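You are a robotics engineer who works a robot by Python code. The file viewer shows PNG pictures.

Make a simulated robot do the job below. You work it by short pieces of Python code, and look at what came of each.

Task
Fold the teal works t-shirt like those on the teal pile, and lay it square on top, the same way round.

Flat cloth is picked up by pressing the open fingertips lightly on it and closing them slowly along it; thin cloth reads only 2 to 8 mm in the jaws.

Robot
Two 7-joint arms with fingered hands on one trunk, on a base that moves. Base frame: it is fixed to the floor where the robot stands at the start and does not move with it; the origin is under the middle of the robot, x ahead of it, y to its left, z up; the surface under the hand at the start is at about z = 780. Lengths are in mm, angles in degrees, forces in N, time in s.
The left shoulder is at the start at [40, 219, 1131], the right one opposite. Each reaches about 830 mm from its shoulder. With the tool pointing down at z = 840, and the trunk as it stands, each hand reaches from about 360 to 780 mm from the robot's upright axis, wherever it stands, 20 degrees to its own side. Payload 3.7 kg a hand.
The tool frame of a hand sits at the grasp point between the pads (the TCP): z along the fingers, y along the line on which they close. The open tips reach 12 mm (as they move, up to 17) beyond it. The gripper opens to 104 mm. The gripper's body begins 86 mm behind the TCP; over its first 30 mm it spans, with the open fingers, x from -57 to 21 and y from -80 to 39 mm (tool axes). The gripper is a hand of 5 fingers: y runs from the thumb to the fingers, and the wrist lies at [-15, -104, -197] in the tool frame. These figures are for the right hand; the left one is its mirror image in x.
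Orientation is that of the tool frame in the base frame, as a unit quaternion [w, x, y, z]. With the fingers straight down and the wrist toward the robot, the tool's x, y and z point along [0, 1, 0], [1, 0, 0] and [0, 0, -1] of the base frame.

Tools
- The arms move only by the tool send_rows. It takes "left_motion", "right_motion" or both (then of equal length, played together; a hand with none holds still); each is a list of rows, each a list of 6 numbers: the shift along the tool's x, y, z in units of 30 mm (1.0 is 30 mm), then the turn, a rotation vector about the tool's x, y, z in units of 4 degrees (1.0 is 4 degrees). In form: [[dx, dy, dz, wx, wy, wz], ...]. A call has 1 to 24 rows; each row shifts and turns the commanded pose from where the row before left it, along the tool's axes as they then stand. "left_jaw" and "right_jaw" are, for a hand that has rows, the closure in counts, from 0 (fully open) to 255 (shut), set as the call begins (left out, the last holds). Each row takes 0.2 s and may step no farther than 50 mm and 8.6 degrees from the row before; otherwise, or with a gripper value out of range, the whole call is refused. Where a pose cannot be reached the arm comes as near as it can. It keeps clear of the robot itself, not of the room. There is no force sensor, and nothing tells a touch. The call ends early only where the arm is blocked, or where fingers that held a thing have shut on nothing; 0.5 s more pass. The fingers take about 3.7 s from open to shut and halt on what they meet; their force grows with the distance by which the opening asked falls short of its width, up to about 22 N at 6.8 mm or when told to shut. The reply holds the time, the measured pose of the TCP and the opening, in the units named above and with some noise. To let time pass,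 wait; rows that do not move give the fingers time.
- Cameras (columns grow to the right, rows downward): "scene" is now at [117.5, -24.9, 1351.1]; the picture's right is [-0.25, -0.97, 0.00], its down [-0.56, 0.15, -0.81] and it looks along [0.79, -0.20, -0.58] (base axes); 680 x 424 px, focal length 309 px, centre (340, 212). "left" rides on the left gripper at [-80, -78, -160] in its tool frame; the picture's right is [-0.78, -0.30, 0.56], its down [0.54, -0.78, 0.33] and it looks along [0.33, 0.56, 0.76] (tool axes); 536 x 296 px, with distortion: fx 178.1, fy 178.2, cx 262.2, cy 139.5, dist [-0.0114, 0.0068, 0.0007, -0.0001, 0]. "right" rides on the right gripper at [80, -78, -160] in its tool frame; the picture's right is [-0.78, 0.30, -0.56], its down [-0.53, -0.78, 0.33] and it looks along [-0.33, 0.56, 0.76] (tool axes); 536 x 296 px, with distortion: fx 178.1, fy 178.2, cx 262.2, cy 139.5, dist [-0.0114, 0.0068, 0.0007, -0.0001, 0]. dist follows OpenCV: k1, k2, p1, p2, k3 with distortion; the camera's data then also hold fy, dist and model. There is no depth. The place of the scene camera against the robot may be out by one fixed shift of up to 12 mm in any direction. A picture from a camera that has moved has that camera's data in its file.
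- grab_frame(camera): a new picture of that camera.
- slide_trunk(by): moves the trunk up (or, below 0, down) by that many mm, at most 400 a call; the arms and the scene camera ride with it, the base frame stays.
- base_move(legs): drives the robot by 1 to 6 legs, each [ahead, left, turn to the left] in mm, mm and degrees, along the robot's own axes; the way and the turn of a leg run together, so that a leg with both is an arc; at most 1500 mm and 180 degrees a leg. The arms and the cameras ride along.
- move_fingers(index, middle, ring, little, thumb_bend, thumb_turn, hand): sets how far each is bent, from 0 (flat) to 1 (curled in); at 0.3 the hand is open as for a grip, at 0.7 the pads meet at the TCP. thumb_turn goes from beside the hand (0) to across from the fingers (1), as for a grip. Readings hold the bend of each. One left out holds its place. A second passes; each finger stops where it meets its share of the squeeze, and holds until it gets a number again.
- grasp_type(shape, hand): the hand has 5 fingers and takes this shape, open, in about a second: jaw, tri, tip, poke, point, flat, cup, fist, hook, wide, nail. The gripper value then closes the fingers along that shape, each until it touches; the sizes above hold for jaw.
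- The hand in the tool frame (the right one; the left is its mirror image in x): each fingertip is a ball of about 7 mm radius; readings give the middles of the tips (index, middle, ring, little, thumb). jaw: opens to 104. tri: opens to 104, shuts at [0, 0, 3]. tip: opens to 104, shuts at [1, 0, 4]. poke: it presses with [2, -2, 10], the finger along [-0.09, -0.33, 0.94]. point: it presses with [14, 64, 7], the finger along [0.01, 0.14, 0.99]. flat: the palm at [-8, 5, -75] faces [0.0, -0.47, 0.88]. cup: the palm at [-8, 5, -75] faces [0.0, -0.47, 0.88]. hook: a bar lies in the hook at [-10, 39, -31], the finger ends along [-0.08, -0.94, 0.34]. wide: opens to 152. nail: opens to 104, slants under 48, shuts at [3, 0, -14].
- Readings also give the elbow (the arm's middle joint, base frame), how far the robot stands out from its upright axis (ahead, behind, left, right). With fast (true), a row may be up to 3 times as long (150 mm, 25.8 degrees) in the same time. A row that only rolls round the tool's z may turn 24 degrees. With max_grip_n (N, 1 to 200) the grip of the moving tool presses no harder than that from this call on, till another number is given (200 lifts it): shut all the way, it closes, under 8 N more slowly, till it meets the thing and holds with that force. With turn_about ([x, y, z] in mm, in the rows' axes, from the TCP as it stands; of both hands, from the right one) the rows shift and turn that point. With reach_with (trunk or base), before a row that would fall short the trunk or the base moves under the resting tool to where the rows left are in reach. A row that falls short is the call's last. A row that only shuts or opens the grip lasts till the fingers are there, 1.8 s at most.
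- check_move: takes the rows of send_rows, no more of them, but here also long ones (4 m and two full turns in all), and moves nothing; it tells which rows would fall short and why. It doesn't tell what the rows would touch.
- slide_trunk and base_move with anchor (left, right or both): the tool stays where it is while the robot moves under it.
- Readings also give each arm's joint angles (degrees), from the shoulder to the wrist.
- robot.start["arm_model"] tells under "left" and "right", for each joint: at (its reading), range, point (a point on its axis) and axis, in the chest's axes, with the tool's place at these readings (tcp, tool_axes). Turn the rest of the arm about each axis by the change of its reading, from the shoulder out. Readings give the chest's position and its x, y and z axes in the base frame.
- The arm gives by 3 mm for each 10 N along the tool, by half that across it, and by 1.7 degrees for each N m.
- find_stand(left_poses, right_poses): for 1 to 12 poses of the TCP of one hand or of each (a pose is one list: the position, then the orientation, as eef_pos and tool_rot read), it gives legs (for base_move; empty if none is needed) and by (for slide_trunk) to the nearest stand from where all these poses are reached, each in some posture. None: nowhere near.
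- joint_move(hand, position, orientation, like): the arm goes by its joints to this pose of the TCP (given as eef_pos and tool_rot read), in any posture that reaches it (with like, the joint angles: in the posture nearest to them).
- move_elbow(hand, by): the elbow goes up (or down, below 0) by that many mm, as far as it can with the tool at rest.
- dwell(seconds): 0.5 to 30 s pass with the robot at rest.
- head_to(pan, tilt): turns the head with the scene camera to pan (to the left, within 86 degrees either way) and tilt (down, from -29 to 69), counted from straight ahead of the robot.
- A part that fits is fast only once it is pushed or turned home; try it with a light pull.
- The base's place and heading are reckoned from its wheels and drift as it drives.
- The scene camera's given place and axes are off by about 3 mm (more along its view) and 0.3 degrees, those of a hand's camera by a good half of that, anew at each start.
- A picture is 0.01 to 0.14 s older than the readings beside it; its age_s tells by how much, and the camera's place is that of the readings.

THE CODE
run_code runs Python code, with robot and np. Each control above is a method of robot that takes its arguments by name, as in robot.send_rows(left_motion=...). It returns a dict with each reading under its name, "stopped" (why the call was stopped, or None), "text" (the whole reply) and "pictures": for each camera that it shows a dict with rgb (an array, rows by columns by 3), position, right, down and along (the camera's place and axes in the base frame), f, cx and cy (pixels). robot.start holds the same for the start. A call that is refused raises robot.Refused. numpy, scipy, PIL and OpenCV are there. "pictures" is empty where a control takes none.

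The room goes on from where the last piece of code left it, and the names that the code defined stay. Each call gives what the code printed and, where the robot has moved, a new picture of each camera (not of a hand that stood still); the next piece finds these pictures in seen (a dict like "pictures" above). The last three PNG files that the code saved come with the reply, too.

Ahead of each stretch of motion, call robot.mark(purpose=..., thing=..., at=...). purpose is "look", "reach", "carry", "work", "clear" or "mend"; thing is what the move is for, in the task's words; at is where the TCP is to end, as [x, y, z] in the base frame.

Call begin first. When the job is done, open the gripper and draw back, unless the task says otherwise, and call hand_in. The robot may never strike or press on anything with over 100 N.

Request:
begin()

```text
The code runs in /workdir/runs/start0.
time_s: 0.0
left_eef_pos: [517.5, 150.9, 1066.4]
left_tool_rot: [0.001, 0.709, 0.705, 0.003]
left_finger_gap: 103.5
left_shape: jaw
left_bend: [0.3, 0.3, 0.3, 0.3, 0.3, 0.97]
left_fingertips: [[-6.0, 58.0, 2.8], [10.8, 58.4, 4.4], [28.0, 60.1, 0.4], [43.0, 57.0, -19.7], [-0.1, -59.6, 1.1]]
left_joint angles: [89.4, 39.2, -63.3, 106.8, 62.7, -98.2, 58.4]
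left_elbow: [297.0, 406.0, 1136.9]
right_eef_pos: [506.0, -220.0, 1029.0]
right_tool_rot: [0.001, 0.706, 0.708, -0.003]
right_finger_gap: 103.8
right_shape: jaw
right_bend: [0.3, 0.3, 0.3, 0.3, 0.3, 0.97]
right_fingertips: [[5.8, 57.6, 2.3], [-11.1, 58.4, 4.3], [-28.3, 59.4, 0.0], [-43.4, 56.6, -19.2], [-0.1, -59.2, 1.6]]
right_joint angles: [74.8, 48.6, -50.9, 112.5, -121.1, 97.7, -130.1]
right_elbow: [256.9, -446.9, 1084.9]
trunk travel left (down, up): [-368.0, 104.0]
robot x, y, heading: [-1.8, 1.6, 0.2]
stands out: [590.0, 360.0, 480.0, 530.0]
chest position: [2.9, -0.6, 1130.2]
chest axes: [[1.0, 0.0, -0.0023], [0.0, 1.0, 0.0003], [0.0023, -0.0003, 1.0]]
head pan, tilt: [-14.5, 35.5]
at 0 s; pictures: scene, right, left
```

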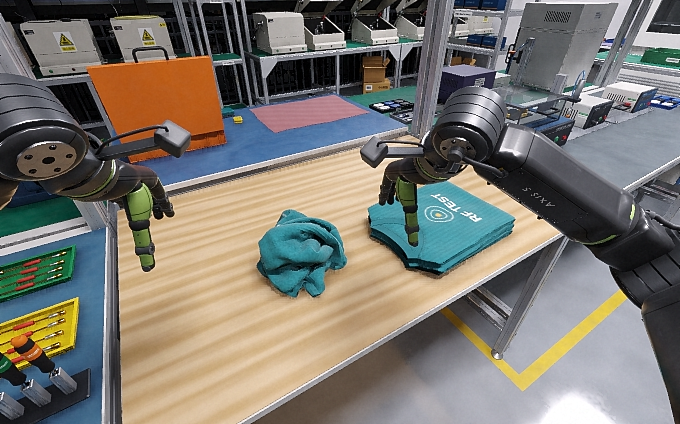

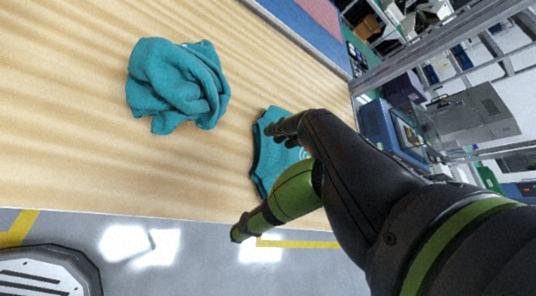

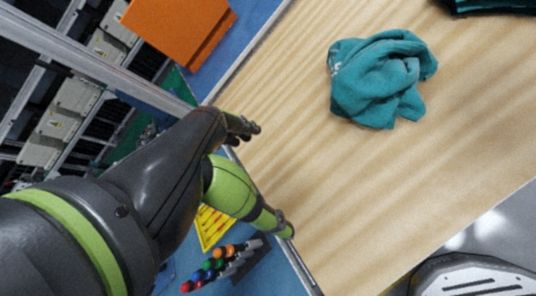

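```python
import numpy as np, cv2, json
from PIL import Image
from scipy.spatial.transform import Rotation as Rot
S=robot.start
print(S.keys())
for k,p in S['pictures'].items():
    print(k,{a:(b if a!='rgb' else b.shape) for a,b in p.items()})
print(json.dumps(S['arm_model'],default=lambda o:o.tolist())[:3000])
def up(p,box,s,name):
    im=Image.fromarray(p['rgb']).crop(box)
    im=im.resize((int(im.width*s),int(im.height*s)),Image.LANCZOS); im.save(name)
up(S['pictures']['scene'],(230,150,560,330),4,'a.png')
up(S['pictures']['scene'],(0,0,680,424),2,'b.png')
```

```text
dict_keys(['stopped', 'text', 'time_s', 'left_eef_pos', 'left_tool_rot', 'left_finger_gap', 'left_shape', 'left_bend', 'left_fingertips', 'left_joint angles', 'left_elbow', 'right_eef_pos', 'right_tool_rot', 'right_finger_gap', 'right_shape', 'right_bend', 'right_fingertips', 'right_joint angles', 'right_elbow', 'trunk travel left (down, up)', 'robot x, y, heading', 'stands out', 'chest position', 'chest axes', 'head pan, tilt', 'pictures', 'arm_model'])
scene {'position': array([ 117.5,  -24.9, 1351.1]), 'right': array([-2.504e-01, -9.681e-01,  3.000e-04]), 'down': array([-0.5642,  0.1457, -0.8127]), 'along': array([ 0.7868, -0.2036, -0.5827]), 'f': 309.2, 'cx': 340.0, 'cy': 212.0, 'age_s': 0.037, 'rgb': (424, 680, 3)}
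right {'position': array([ 428.7, -137.9, 1189.2]), 'right': array([ 0.2996, -0.7725,  0.5598]), 'down': array([-0.7768, -0.5382, -0.327 ]), 'along': array([ 0.5539, -0.3369, -0.7613]), 'f': 178.1, 'cx': 262.2, 'cy': 139.5, 'fy': 178.2, 'dist': array([-0.0114,  0.0068,  0.0007, -0.0001,  0.    ]), 'model': 'radial', 'age_s': 0.021, 'rgb': (296, 536, 3)}
left {'position': array([ 438.8,   71.4, 1226.2]), 'right': array([-0.2995, -0.7733, -0.5589]), 'down': array([-0.7721,  0.5406, -0.3343]), 'along': array([ 0.5606,  0.3314, -0.7589]), 'f': 178.1, 'cx': 262.2, 'cy': 139.5, 'fy': 178.2, 'dist': array([-0.0114,  0.0068,  0.0007, -0.0001,  0.    ]), 'model': 'radial', 'age_s': 0.044, 'rgb': (296, 536, 3)}
{"left": {"at": [89.38, 39.22, -63.26, 106.79, 62.72, -98.16, 58.36], "range": [[-66.0, 170.0], [-23.0, 147.0], [-147.0, 147.0], [2.0, 144.0], [-164.0, 164.0], [-115.0, 115.0], [-172.0, 172.0]], "point": [[37.4, 151.0, 0.6], [37.4, 219.5, 0.6], [111.1, 279.7, 0.0], [294.5, 406.3, 7.4], [342.7, 335.2, 49.9], [406.5, 167.0, 135.2], [440.0, 166.8, 91.6]], "axis": [[0.0, -1.0, 0.0003], [0.0085, 0.0003, 1.0], [-0.7746, -0.6324, 0.0068], [0.2769, -0.3488, -0.8954], [-0.3206, 0.8449, -0.4283], [-0.6782, -0.5204, -0.5189], [-0.609, 0.0029, 0.7932]], "slides": [false, false, false, false, false, false, false], "tcp": [512.6, 151.5, -61.1], "tool_axes": [[0.0057, 1.0, 0.0007], [0.9999, -0.0057, 0.009], [0.009, 0.0007, -1.0]]}, "right": {"at": [74.83, 48.62, -50.9, 112.55, -121.09, 97.74, -130.15], "range": [[-66.0, 170.0], [-23.0, 147.0], [-147.0, 147.0], [2.0, 144.0], [-164.0, 164.0], [-115.0, 115.0], [-172.0, 172.0]], "point": [[37.4, -150.3, 0.7], [37.4, -218.8, 0.7], [98.2, -290.2, -15.6], [254.5, -446.5, -44.4], [311.7, -385.1, 1.7], [396.5, -233.4, 98.9], [429.7, -233.6, 55.1]],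 "axis": [[0.0, -1.0, 0.0003], [-0.2595, -0.0003, -0.9657], [0.6385, -0.7504, -0.1713], [-0.2556, -0.4166, 0.8724], [0.4257, 0.7617, 0.4884], [-0.6114, 0.6401, -0.4654], [0.6037, -0.003, -0.7972]], "slides": [false, false, false, false, false, false, false], "tcp": [501.3, -219.3, -98.2], "tool_axes": [[-0.0031, 1.0, -0.0061], [1.0, 0.0031, 0.0023], [0.0024, -0.0061, -1.0]]}}
at 0 s; pictures: a.png, b.png
```

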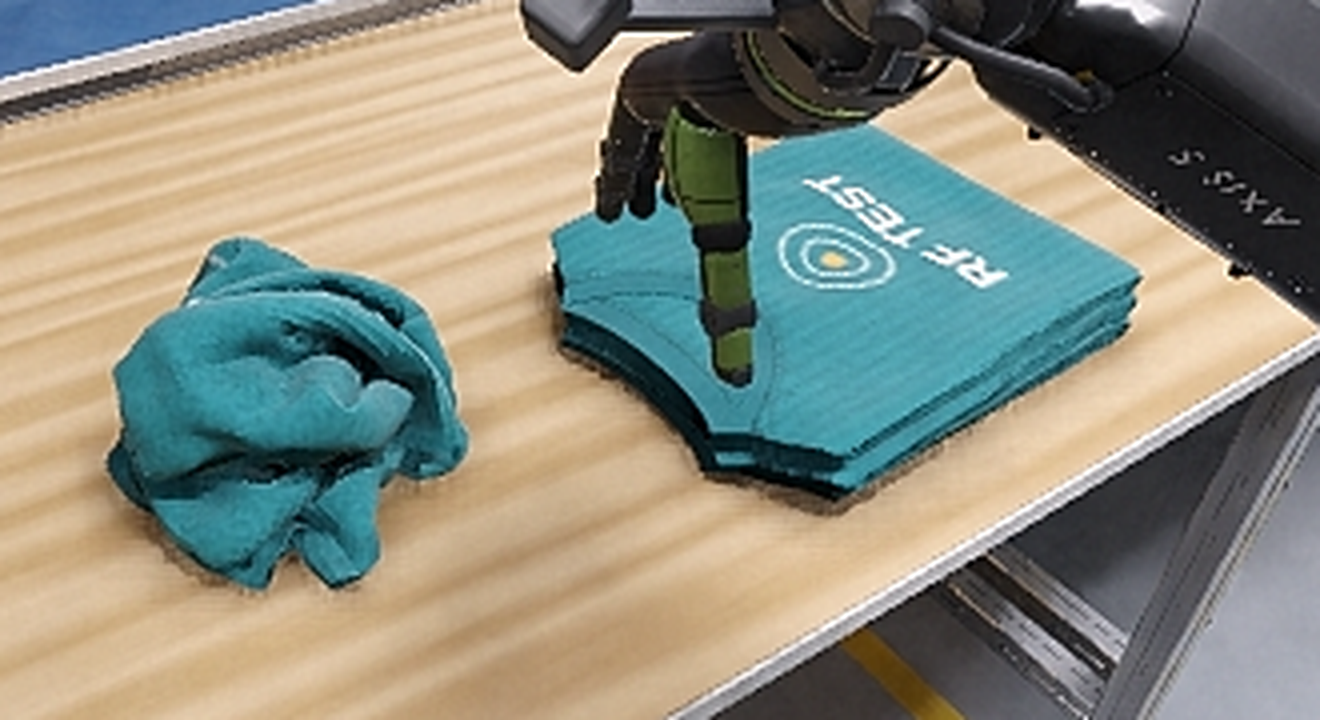

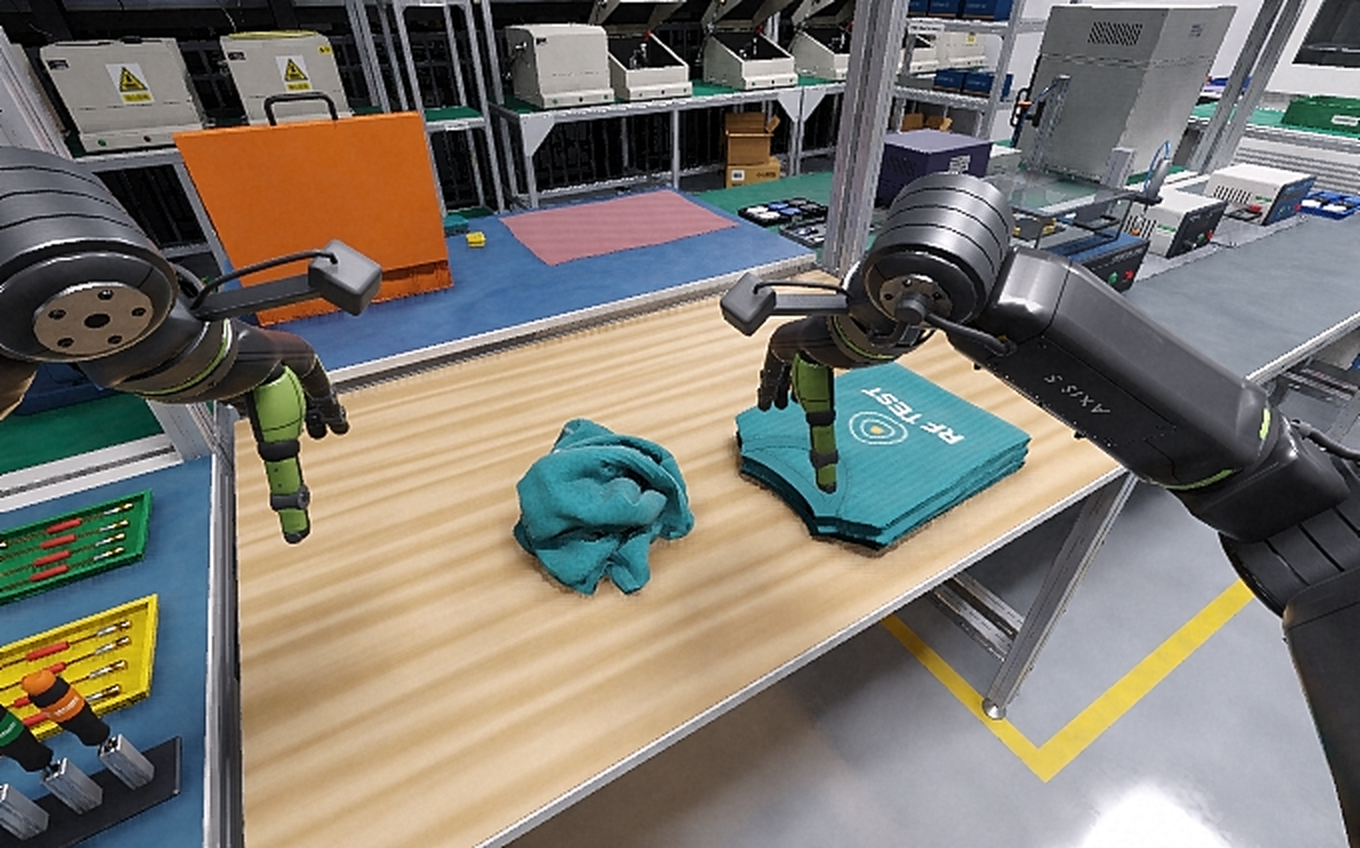

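```python
def proj(p,P):
    P=np.asarray(P,float); d=P-p['position']
    x=d@p['right']; y=d@p['down']; z=d@p['along']
    z=np.where(z<1e-3,np.nan,z)
    a=x/z;b=y/z
    if 'dist' in p:
        k1,k2,p1,p2,k3=p['dist']; r2=a*a+b*b; g=1+k1*r2+k2*r2**2+k3*r2**3
        a,b=a*g+2*p1*a*b+p2*(r2+2*a*a), b*g+p1*(r2+2*b*b)+2*p2*a*b
    return np.stack([p['cx']+p['f']*a,p['cy']+p.get('fy',p['f'])*b],-1)
def ray(p,u,v):
    a=(u-p['cx'])/p['f']; b=(v-p['cy'])/p.get('fy',p['f'])
    if 'dist' in p:
        K=np.array([[p['f'],0,p['cx']],[0,p['fy'],p['cy']],[0,0,1]])
        a,b=cv2.undistortPoints(np.array([[[u,v]]],float),K,np.array(p['dist']))[0,0]
    d=a*p['right']+b*p['down']+p['along']; return d/np.linalg.norm(d)
def onz(p,u,v,z=780):
    d=ray(p,u,v); return p['position']+d*(z-p['position'][2])/d[2]
def tri(*obs):
    A=np.zeros((3,3));b=np.zeros(3)
    for p,u,v in obs:
        d=ray(p,u,v);M=np.eye(3)-np.outer(d,d);A+=M;b+=M@p['position']
    X=np.linalg.solve(A,b)
    return X,[round(float(np.linalg.norm(np.cross(X-p['position'],ray(p,u,v)))),1) for p,u,v in obs]
def top(p,name=None,z=780,xr=(200,1250),yr=(-900,500),s=1.0,grid=100):
    xs=np.arange(xr[1],xr[0],-1/s); ys=np.arange(yr[1],yr[0],-1/s)
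    X,Y=np.meshgrid(xs,ys,indexing='ij')
    uv=proj(p,np.stack([X,Y,np.full_like(X,z)],-1)); uv=np.nan_to_num(uv,nan=-10).astype(np.float32)
    im=cv2.remap(p['rgb'],uv[...,0],uv[...,1],cv2.INTER_CUBIC)
    if grid:
        ov=im.copy()
        for x in range(int(np.ceil(xr[0]/grid))*grid,xr[1],grid):
            r=int((xr[1]-x)*s); cv2.line(ov,(0,r),(im.shape[1],r),(255,255,255),1)
        for y in range(int(np.ceil(yr[0]/grid))*grid,yr[1],grid):
            c=int((yr[1]-y)*s); cv2.line(ov,(c,0),(c,im.shape[0]),(255,255,255),1)
        im=cv2.addWeighted(ov,0.3,im,0.7,0)
        for x in range(int(np.ceil(xr[0]/grid))*grid,xr[1],grid):
            r=int((xr[1]-x)*s); cv2.putText(im,str(x),(2,r-2),0,0.45,(255,0,0),1)
        for y in range(int(np.ceil(yr[0]/grid))*grid,yr[1],grid):
            c=int((yr[1]-y)*s); cv2.putText(im,str(y),(c+2,14),0,0.45,(255,0,0),1)
    if name: Image.fromarray(im).save(name)
    return im
P0=S['pictures']
top(P0['scene'],'a.png');top(P0['right'],'b.png');top(P0['left'],'c.png')
```

```text
at 0 s; pictures: a.png, b.png, c.png
```

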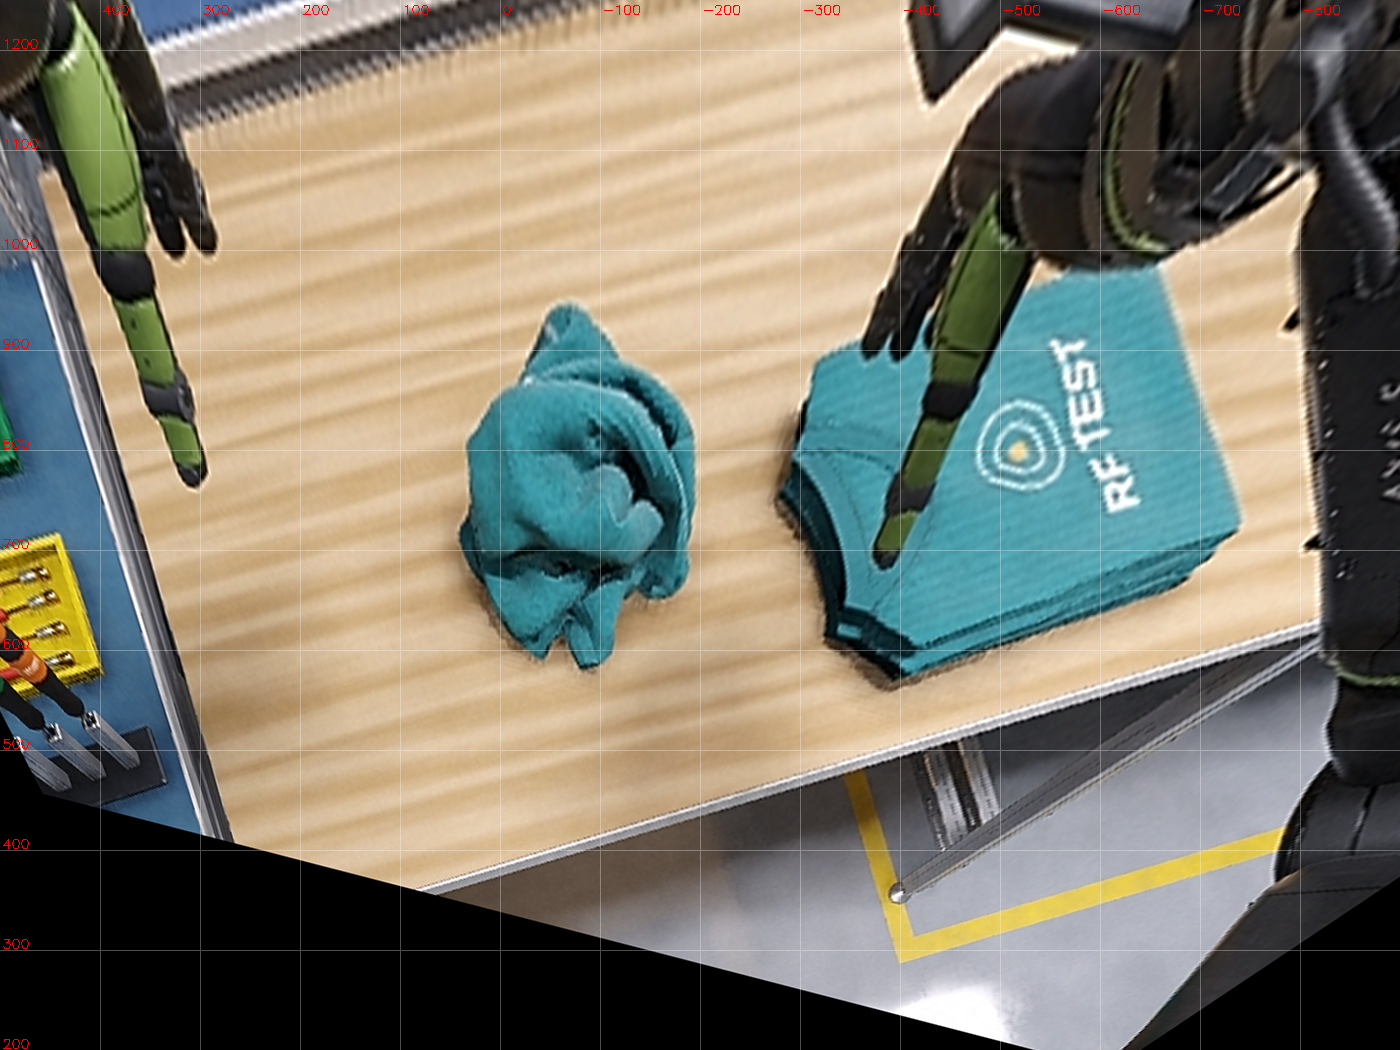

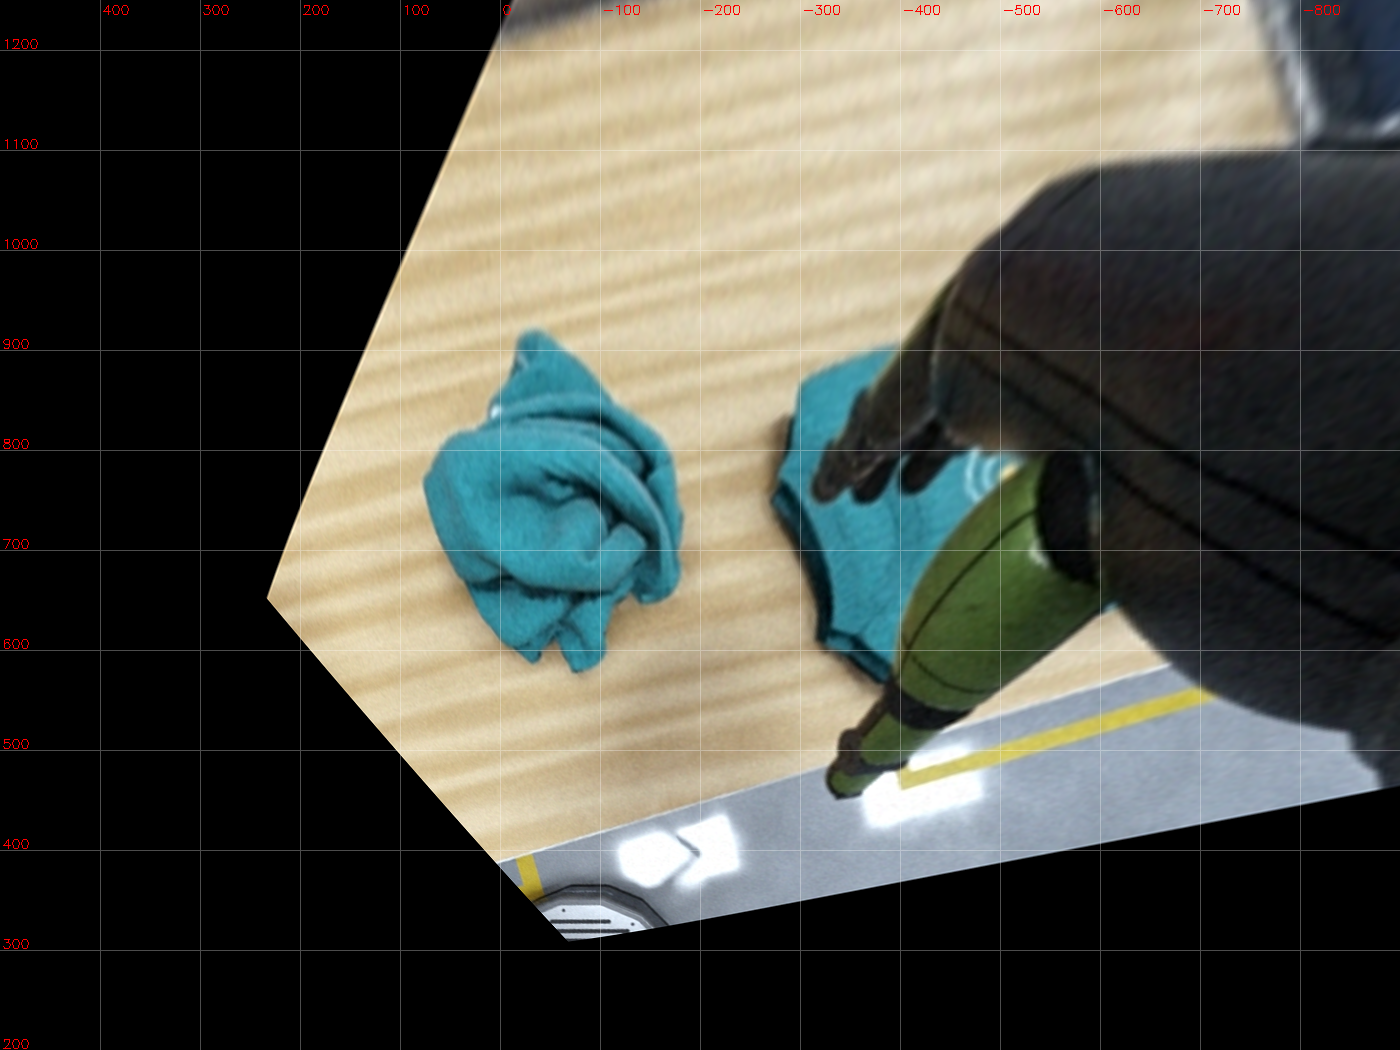

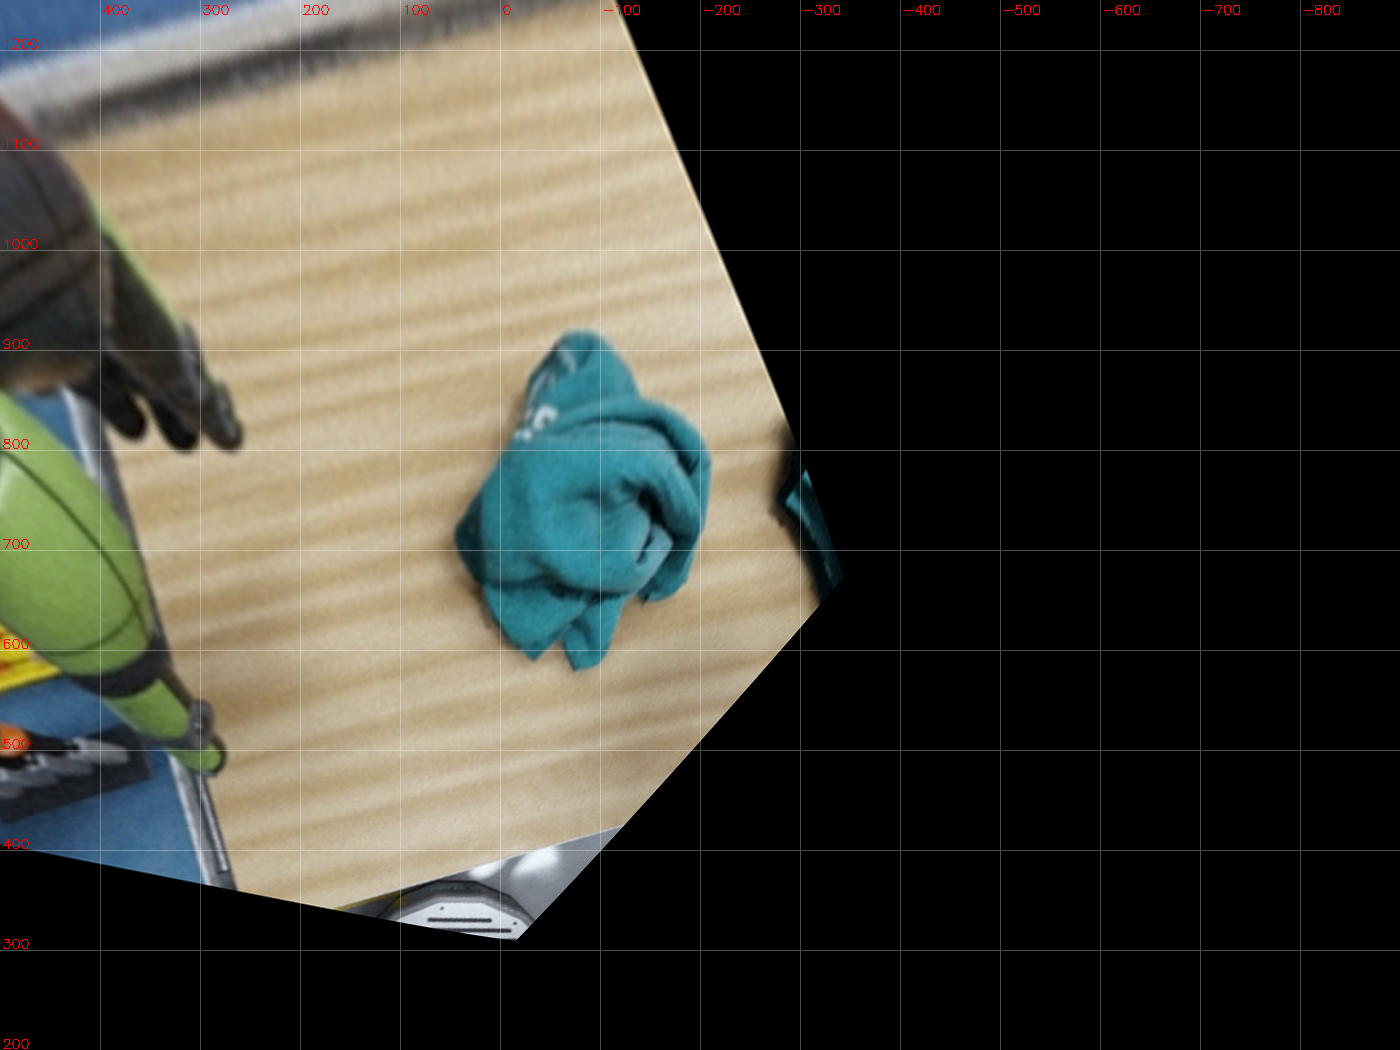

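```python
import time
def grab(cam,n=4):
    ps=[robot.grab_frame(camera=cam)['pictures'][cam] for i in range(n)]
    p=dict(ps[-1]); p['rgb']=np.mean([q['rgb'].astype(float) for q in ps],0).round().astype(np.uint8)
    for k in ('position','right','down','along'): p[k]=np.mean([q[k] for q in ps],0)
    return p
t=time.time()
G0={c:grab(c) for c in ('scene','left','right')}
print(time.time()-t)
up(G0['right'],(110,20,330,210),5,'a.png')
up(G0['left'],(310,10,460,145),7,'b.png')
up(G0['scene'],(355,170,525,290),8,'c.png')
```

```text
2.839695692062378
at 0 s; pictures: a.png, b.png, c.png
```

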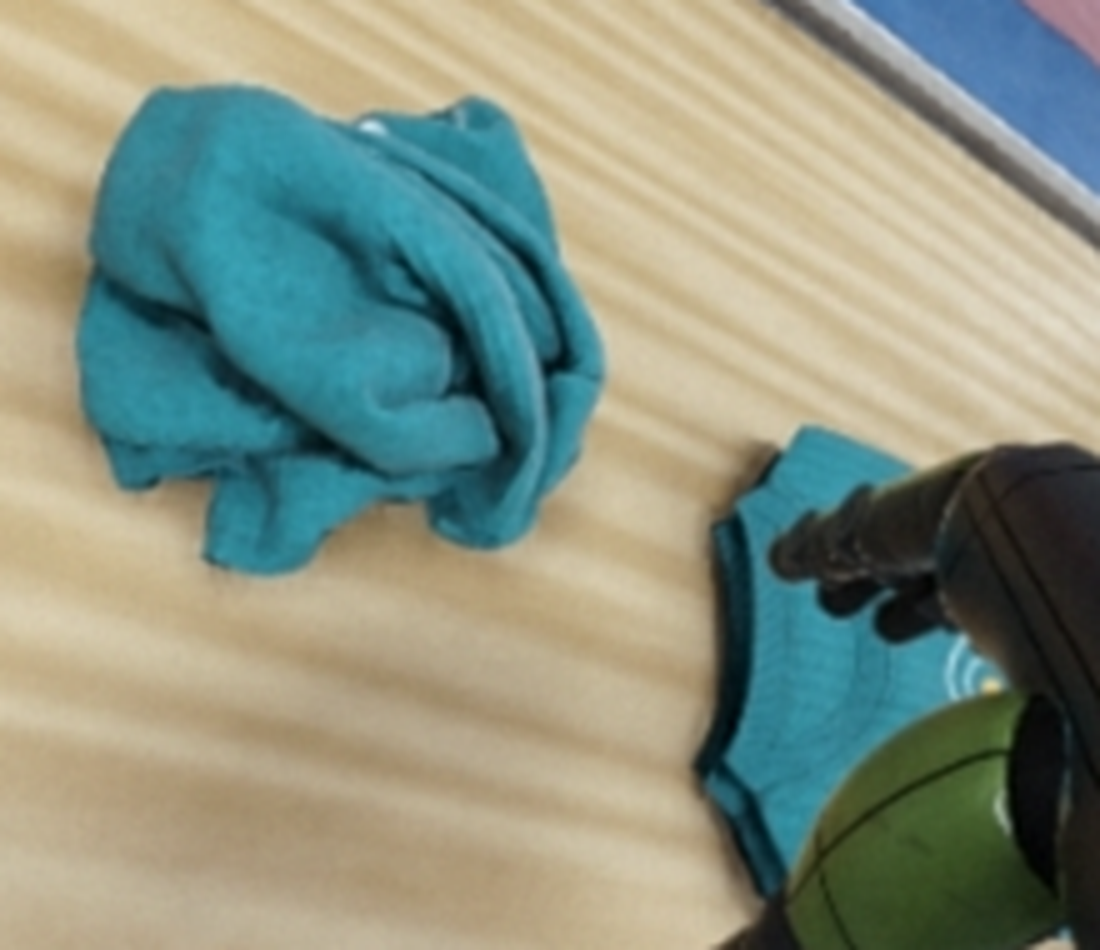

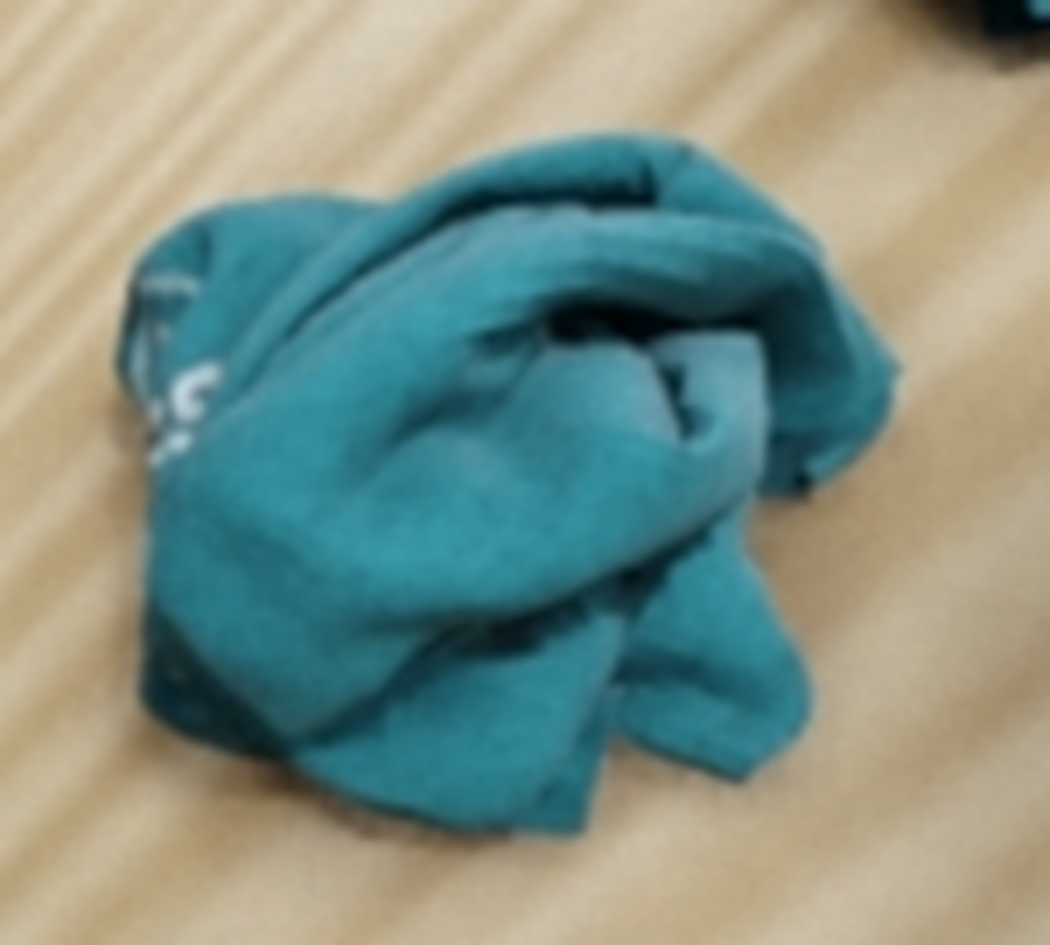

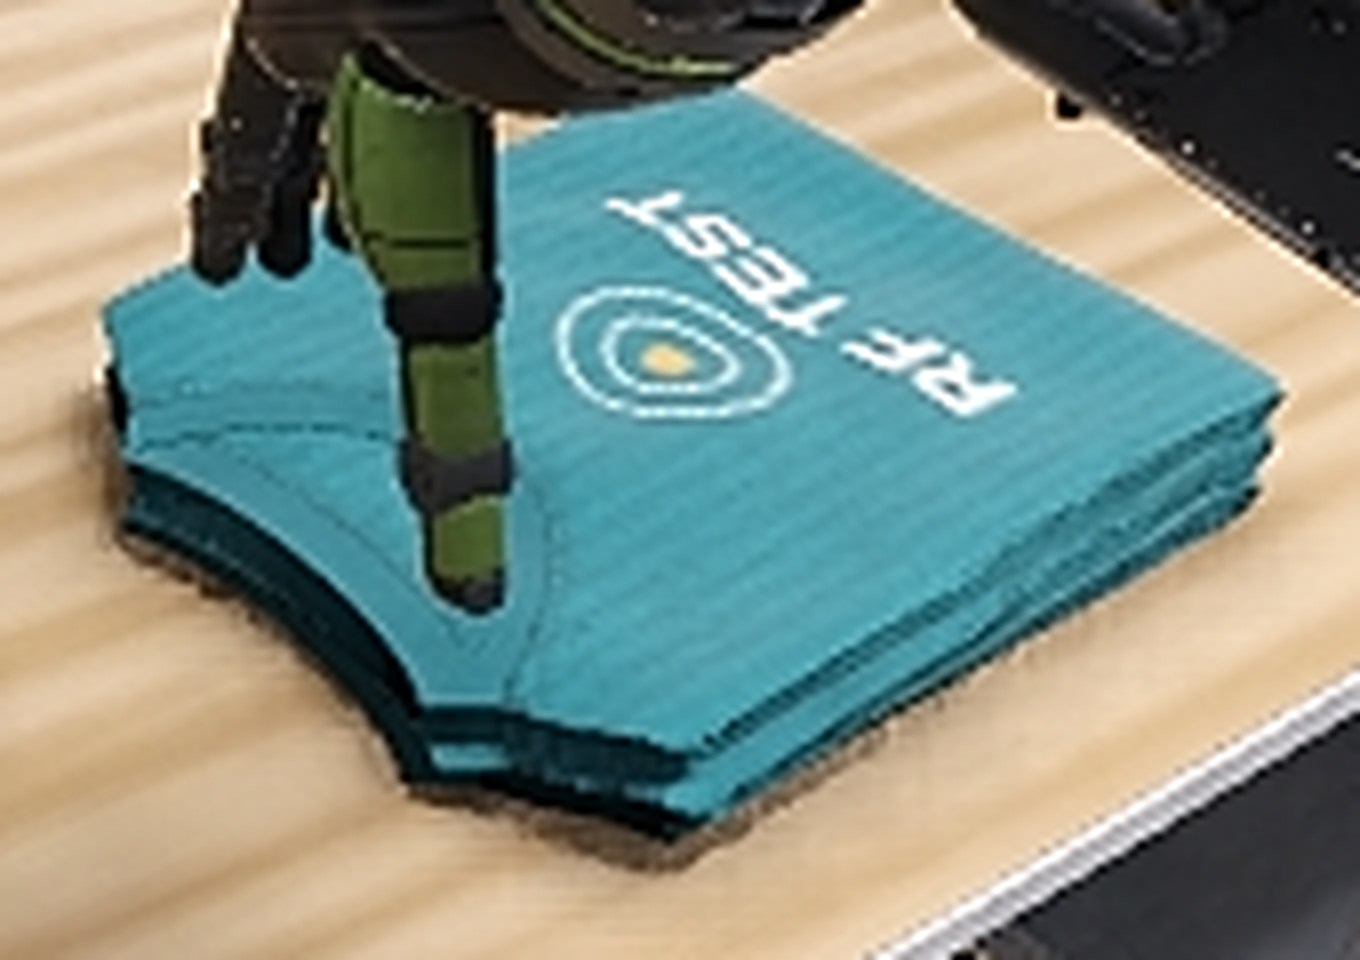

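```python
sc,rc,lc=G0['scene'],G0['right'],G0['left']
TH=np.radians(16.6)
def toT(P):
    P=np.asarray(P,float);c,s=np.cos(TH),np.sin(TH)
    return np.stack([c*P[...,0]+s*P[...,1],-s*P[...,0]+c*P[...,1],P[...,2]],-1)
def toB(P):
    P=np.asarray(P,float);c,s=np.cos(TH),np.sin(TH)
    return np.stack([c*P[...,0]-s*P[...,1],s*P[...,0]+c*P[...,1],P[...,2]],-1)
np.set_printoptions(precision=1,suppress=True,linewidth=160)
s_=lambda x,y:(sc,355+x/8,170+y/8); r_=lambda x,y:(rc,110+x/5,20+y/5); l_=lambda x,y:(lc,310+x/7,10+y/7)
for n,o in dict(cn=(s_(418,705),r_(718,765)),cf=(s_(128,440),r_(738,505)),sf=(s_(103,305),r_(805,427)),dot=(s_(663,358),r_(990,686)),
                tip1=(r_(205,555),l_(745,780),(sc,230+333/4,150+588/4)),tip2=(r_(120,488),l_(585,830),(sc,230+265/4,150+588/4)),
                topf=(r_(485,400),l_(762,340),(sc,230+412/4,150+395/4)),prn=(r_(372,128),l_(200,385),(sc,230+190/4,150+303/4))).items():
    X,e=tri(*o);print(n,X,toT(X),e)
for z in (815,820):
  print(z)
  for n,q in dict(cn=(418,705),cf=(128,440),sf=(103,305),sn=(690,752),hn=(1283,392),hf=(737,88),dot=(663,358),R=(1015,380),T=(610,205)).items():
    print(n,toT(onz(*s_(*q),z)))
for n,q in dict(b1=(410,780),b2=(680,835),b3=(1255,505),b4=(125,530)).items(): print(n,toT(onz(*s_(*q),782)))
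# table edges
for q in [(490,838),(800,655),(1120,467),(245,840),(238,420),(340,395),(810,272)]:
    print(q,toT(onz(sc,q[0]/2,q[1]/2)))
```

```text
cn [ 593.1 -309.2  834.1] [ 480.  -465.7  834.1] [3.5, 3.5]
cf [ 706.3 -256.7  859.6] [ 603.5 -447.8  859.6] [3.0, 3.0]
sf [ 779.1 -273.4  860.7] [ 668.6 -484.6  860.7] [2.4, 2.4]
dot [ 745.4 -477.2  820.9] [ 578.  -670.2  820.9] [3.9, 3.9]
tip1 [577.7 -76.4 783.3] [ 531.8 -238.2  783.3] [2.5, 2.4, 4.7]
tip2 [585.4 -37.4 785.5] [ 550.3 -203.   785.5] [3.0, 3.7, 6.2]
topf [ 665.5 -137.6  848.2] [ 598.5 -322.   848.2] [13.9, 3.8, 12.6]
prn [757.1 -25.4 863.1] [ 718.3 -240.7  863.1] [1.5, 1.0, 0.8]
815
cn [ 493.2 -484.9  815. ]
cf [ 647. -486.  815.]
sf [ 719.4 -526.4  815. ]
sn [ 435.5 -541.7  815. ]
hn [ 454.8 -859.2  815. ]
hf [ 712.  -856.3  815. ]
dot [ 585.3 -683.   815. ]
R [ 509.5 -782.5  815. ]
T [ 671.7 -741.5  815. ]
820
cn [ 489.6 -480.9  820. ]
cf [ 642. -482.  820.]
sf [ 713.6 -522.1  820. ]
sn [ 432.4 -537.1  820. ]
hn [ 451.6 -851.7  820. ]
hf [ 706.3 -848.8  820. ]
dot [ 580.8 -677.1  820. ]
R [ 505.8 -775.7  820. ]
T [ 666.4 -735.1  820. ]
b1 [ 492.6 -486.6  782. ]
b2 [ 431.8 -542.4  782. ]
b3 [ 439.6 -838.1  782. ]
b4 [ 638.6 -481.   782. ]
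(490, 838) [369.2 -34.8 780. ]
(800, 655) [ 369.2 -362.7  780. ]
(1120, 467) [ 367.9 -958.5  780. ]
(245, 840) [471.3 137.1 780. ]
(238, 420) [1161.6  130.5  780. ]
(340, 395) [1157.3  -18.9  780. ]
(810, 272) [ 1164.4 -1062.5   780. ]
at 0 s; pictures: none, as the robot has not moved
```

```python
from scipy.optimize import least_squares
from scipy.spatial.transform import Slerp
from scipy.interpolate import PchipInterpolator
R0=np.array([[0,1,0],[1,0,0],[0,0,-1.]]).T
def Rz(a): return Rot.from_euler('z',a,degrees=True).as_matrix()
def Ry(a): return Rot.from_euler('y',a,degrees=True).as_matrix()
def Rx(a): return Rot.from_euler('x',a,degrees=True).as_matrix()
RT=Rz(np.degrees(TH))
def ori(yaw=0,pitch=0,roll=0,spin=0):  # table frame
    return Rz(yaw)@Ry(-pitch)@Rx(roll)@R0@Rz(spin)
def q2R(q): return Rot.from_quat([q[1],q[2],q[3],q[0]]).as_matrix()
def R2q(R):
    q=Rot.from_matrix(R).as_quat(); return [float(q[3]),float(q[0]),float(q[1]),float(q[2])]
last=dict(S)
def meas(h): return toT(last[h+'_eef_pos']), RT.T@q2R(last[h+'_tool_rot'])
cmd={h:meas(h) for h in('left','right')}
def sync(hs=('left','right')):
    for h in hs: cmd[h]=meas(h)
def upd(r):
    last.update({k:v for k,v in r.items() if k!='pictures'}); return r
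def st():
    for h in('left','right'):
        p,R=meas(h); print(h,'T',p,'cmd-meas',cmd[h][0]-p,'ang %.1f'%np.degrees(Rot.from_matrix(cmd[h][1]@R.T).magnitude()),'gap',last[h+'_finger_gap'],'elbow',toT(last[h+'_elbow']),'q',np.array(last[h+'_joint angles']).round())
    b=last['robot x, y, heading']; print('base T',toT([b[0],b[1],0])[:2],'hd %.1f'%(b[2]-np.degrees(TH)),'chest z',last['chest position'][2],'t',last['time_s'],'stopped',last['stopped'])
def rows_from(p,R,poses):
    out=[]
    for p2,R2 in poses:
        out.append([float(x) for x in np.r_[R.T@(p2-p)/30, np.degrees(Rot.from_matrix(R.T@R2).as_rotvec())/4]]); p,R=p2,R2
    return out
def plan(wps,step=40,ang=7.5,n=None,ease=True):
    # wps: dict hand -> list of (pos,R or None); same count for both hands; smooth path through them
    K=len(next(iter(wps.values()))); P={};Rs={}
    for h,w in wps.items():
        P[h]=[cmd[h][0]];Rs[h]=[cmd[h][1]]
        for p,R in w:
            P[h].append(P[h][-1] if p is None else np.array(p,float)); Rs[h].append(Rs[h][-1] if R is None else R)
    d=[max(max(np.linalg.norm(P[h][i+1]-P[h][i])/step,np.degrees(Rot.from_matrix(Rs[h][i].T@Rs[h][i+1]).magnitude())/ang,1e-3) for h in wps) for i in range(K)]
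    T=np.r_[0,np.cumsum(d)]; tt=np.linspace(0,T[-1],600)
    f={h:(PchipInterpolator(T,np.array(P[h])),Slerp(T,Rot.from_matrix(np.array(Rs[h])))) for h in wps}
    c=np.zeros(599)
    for h in wps:
        pp=f[h][0](tt); rr=f[h][1](np.clip(tt,0,T[-1]))
        c=np.maximum(c,np.maximum(np.linalg.norm(np.diff(pp,axis=0),axis=1)/step,np.degrees((rr[:-1].inv()*rr[1:]).magnitude())/ang))
    C=np.r_[0,np.cumsum(c+1e-9)]
    if n is None: n=max(1,int(np.ceil(C[-1]+(1 if ease and C[-1]>2 else 0))))
    w=np.ones(n)
    if ease and n>=4: w[0]=w[-1]=0.5
    s=np.cumsum(w)/w.sum()*C[-1]; ts=np.clip(np.interp(s,C,tt),0,T[-1])
    return {h:[(f[h][0](t),f[h][1](t).as_matrix()) for t in ts] for h in wps}
def play(poses,jaw={},**kw):
    n=len(next(iter(poses.values()))); nc=int(np.ceil(n/24)); m=int(np.ceil(n/nc))
    for i in range(0,n,m):
        a={}
        for h,ps in poses.items():
            a[h+'_motion']=rows_from(*cmd[h],ps[i:i+m])
            if h in jaw and i==0: a[h+'_jaw']=int(jaw[h])
        r=upd(robot.send_rows(**a,**kw))
        for h,ps in poses.items(): cmd[h]=ps[i:i+m][-1]
        if r['stopped']:
            print('STOPPED',r['stopped']); sync(poses.keys()); break
    return r
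def chk(poses):
    n=len(next(iter(poses.values()))); idx=np.unique(np.linspace(0,n-1,min(n,24)).round().astype(int))
    r=robot.check_move(**{h+'_motion':rows_from(*cmd[h],[ps[i] for i in idx]) for h,ps in poses.items()})
    return r['text']
def mark(purpose,thing,atT): robot.mark(purpose=purpose,thing=thing,at=[float(x) for x in toB(np.array(atT,float))])
AM=S['arm_model']
def fk(h,q):
    m=AM[h]; R=np.eye(3); t=np.zeros(3); pts=[]
    for i in range(7):
        a=np.array(m['axis'][i]);a=a/np.linalg.norm(a);p=np.array(m['point'][i]); pts.append(R@p+t)
        Ri=Rot.from_rotvec(a*np.radians(q[i]-m['at'][i])).as_matrix()
        t=R@(p-Ri@p)+t; R=R@Ri
    return R@np.array(m['tcp'])+t, R@np.array(m['tool_axes']).T, pts
def ik(h,p,R,base,q0=None):
    # base=(u,v,heading in table frame,chest z)
    Rb=Rz(base[2]); pc=Rb.T@(np.array(p,float)-np.array([base[0],base[1],base[3]]))-[4,0,0]; Rc=Rb.T@R
    rg=np.array(AM[h]['range']); q0=np.clip(np.array(last[h+'_joint angles'] if q0 is None else q0,float),rg[:,0]+3.1,rg[:,1]-3.1)
    def f(q):
        a,B,_=fk(h,q); return np.r_[a-pc,200*Rot.from_matrix(B@Rc.T).as_rotvec(),0.01*(q-q0)]
    s=least_squares(f,q0,bounds=(rg[:,0]+3,rg[:,1]-3),max_nfev=60)
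    e=f(s.x); el=Rb@fk(h,s.x)[2][3]+[base[0],base[1],base[3]]
    return s.x,round(float(np.linalg.norm(e[:6])),1),el
def camT(p):
    q=dict(p)
    for k in('position','right','down','along'): q[k]=RT.T@np.asarray(p[k])
    return q
def topT(p,name,z=780,xr=(300,1200),yr=(-950,350),s=1.0,grid=100):
    q=camT(p); q['cx']=q['cx']-0.5; q['cy']=q['cy']-0.5
    return top(q,name,z,xr,yr,s,grid)
topT(sc,'a.png')
print(robot.find_stand(right_poses=[list(toB([545,-220,795]))+R2q(RT@ori())]))
print(chk(plan({'right':[((545,-220,850),ori())]})))
```

```text
{'stopped': None, 'text': 'legs: []\nby: 0.0', 'legs': [], 'by': 0.0, 'pictures': {}}
every row is in reach
right fingertips at the last pose, as now bent (base frame): [[638.0, -32.0, 848.0], [644.0, -48.0, 847.0], [649.0, -65.0, 851.0], [651.0, -80.0, 870.0], [528.0, -72.0, 849.0]]
at 0 s; pictures: scene, a.png
```

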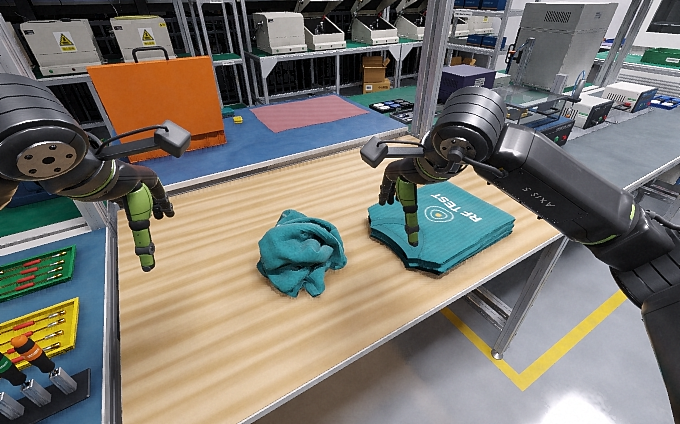

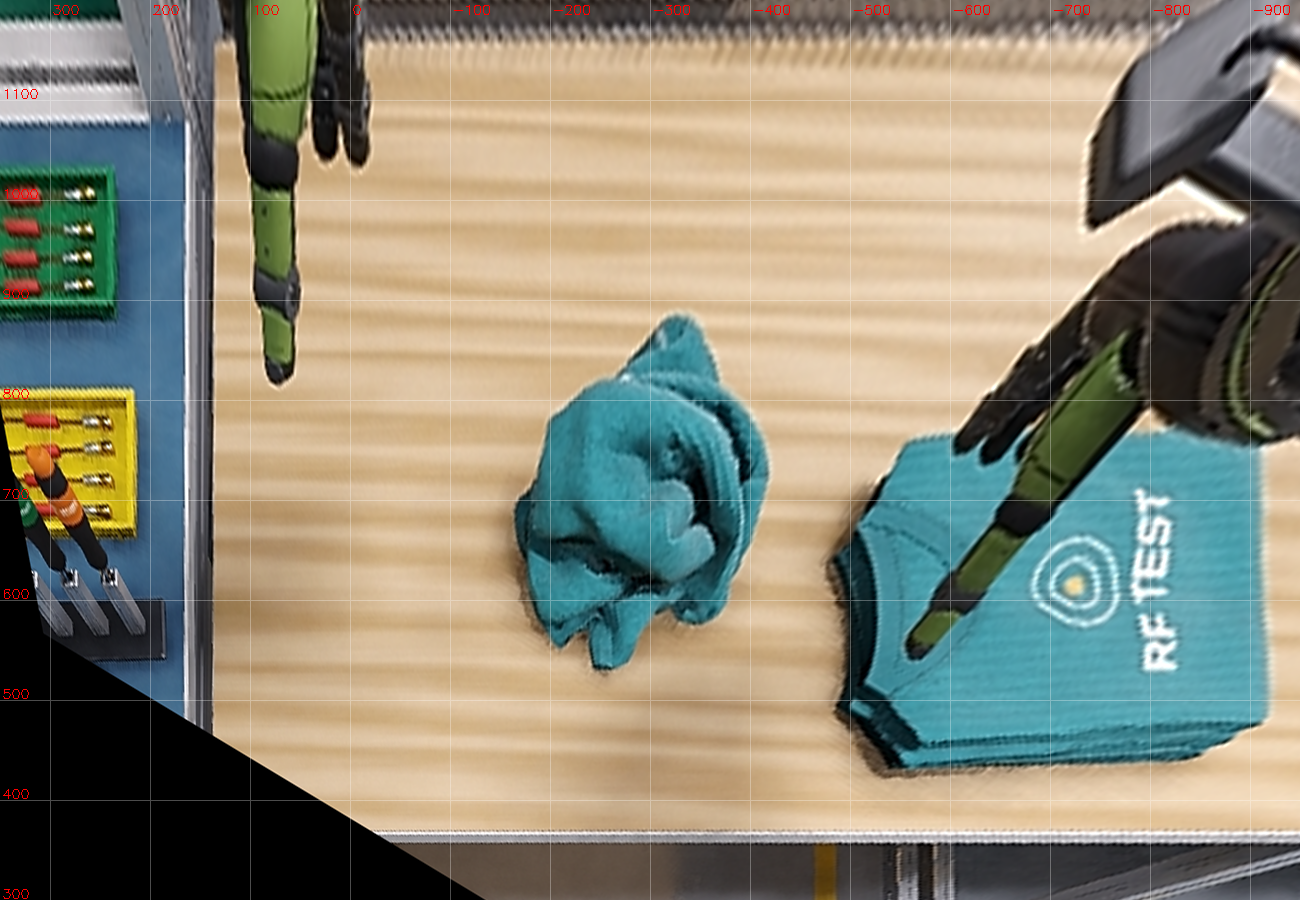

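```python
def baseT():
    b=last['robot x, y, heading']; p=toT([b[0],b[1],0]); return np.array([p[0],p[1],b[2]-np.degrees(TH)])
def leg_to(u,v,hd):
    b=baseT(); t=hd-b[2]; d=Rz(-(b[2]+t/2))@np.array([u-b[0],v-b[1],0]); a=np.radians(t)/2
    k=a/np.sin(a) if abs(a)>1e-6 else 1
    return [float(d[0]*k),float(d[1]*k),float(t)]
mark('reach','teal works t-shirt',(560,-450,1029))
upd(robot.base_move(legs=[leg_to(50,-230,0)])); 
upd(robot.head_to(pan=0,tilt=48)); sync(); st()
G1={c:grab(c) for c in ('scene','left','right')}
topT(G1['scene'],'a.png')
def crop_at(p,PT,half,s,name):
    u,v=proj(camT(p),PT); u=int(u);v=int(v); box=(u-half,v-half,u+half,v+half); up(p,box,s,name); print(name,box,s); return box
crop_at(G1['scene'],(650,-290,810),80,7,'b.png')
crop_at(G1['right'],(650,-290,810),80,7,'c.png')
```

```text
left T [ 567.3  -90.1 1066. ] cmd-meas [0. 0. 0.] ang 0.0 gap 103.5 elbow [ 346.5  164.9 1137.1] q [ 89.  39. -63. 107.  63. -98.  58.]
right T [ 555.8 -461.  1028.8] cmd-meas [0. 0. 0.] ang 0.0 gap 103.8 elbow [ 307.1 -688.5 1085. ] q [  75.   49.  -51.  112. -121.   98. -130.]
base T [  49.6 -242.7] hd 0.0 chest z 1130.1 t 3.6 stopped None
b.png (280, 124, 440, 284) 7
c.png (67, 30, 227, 190) 7
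at 4 s; pictures: scene, right, left, a.png, b.png, c.png
```

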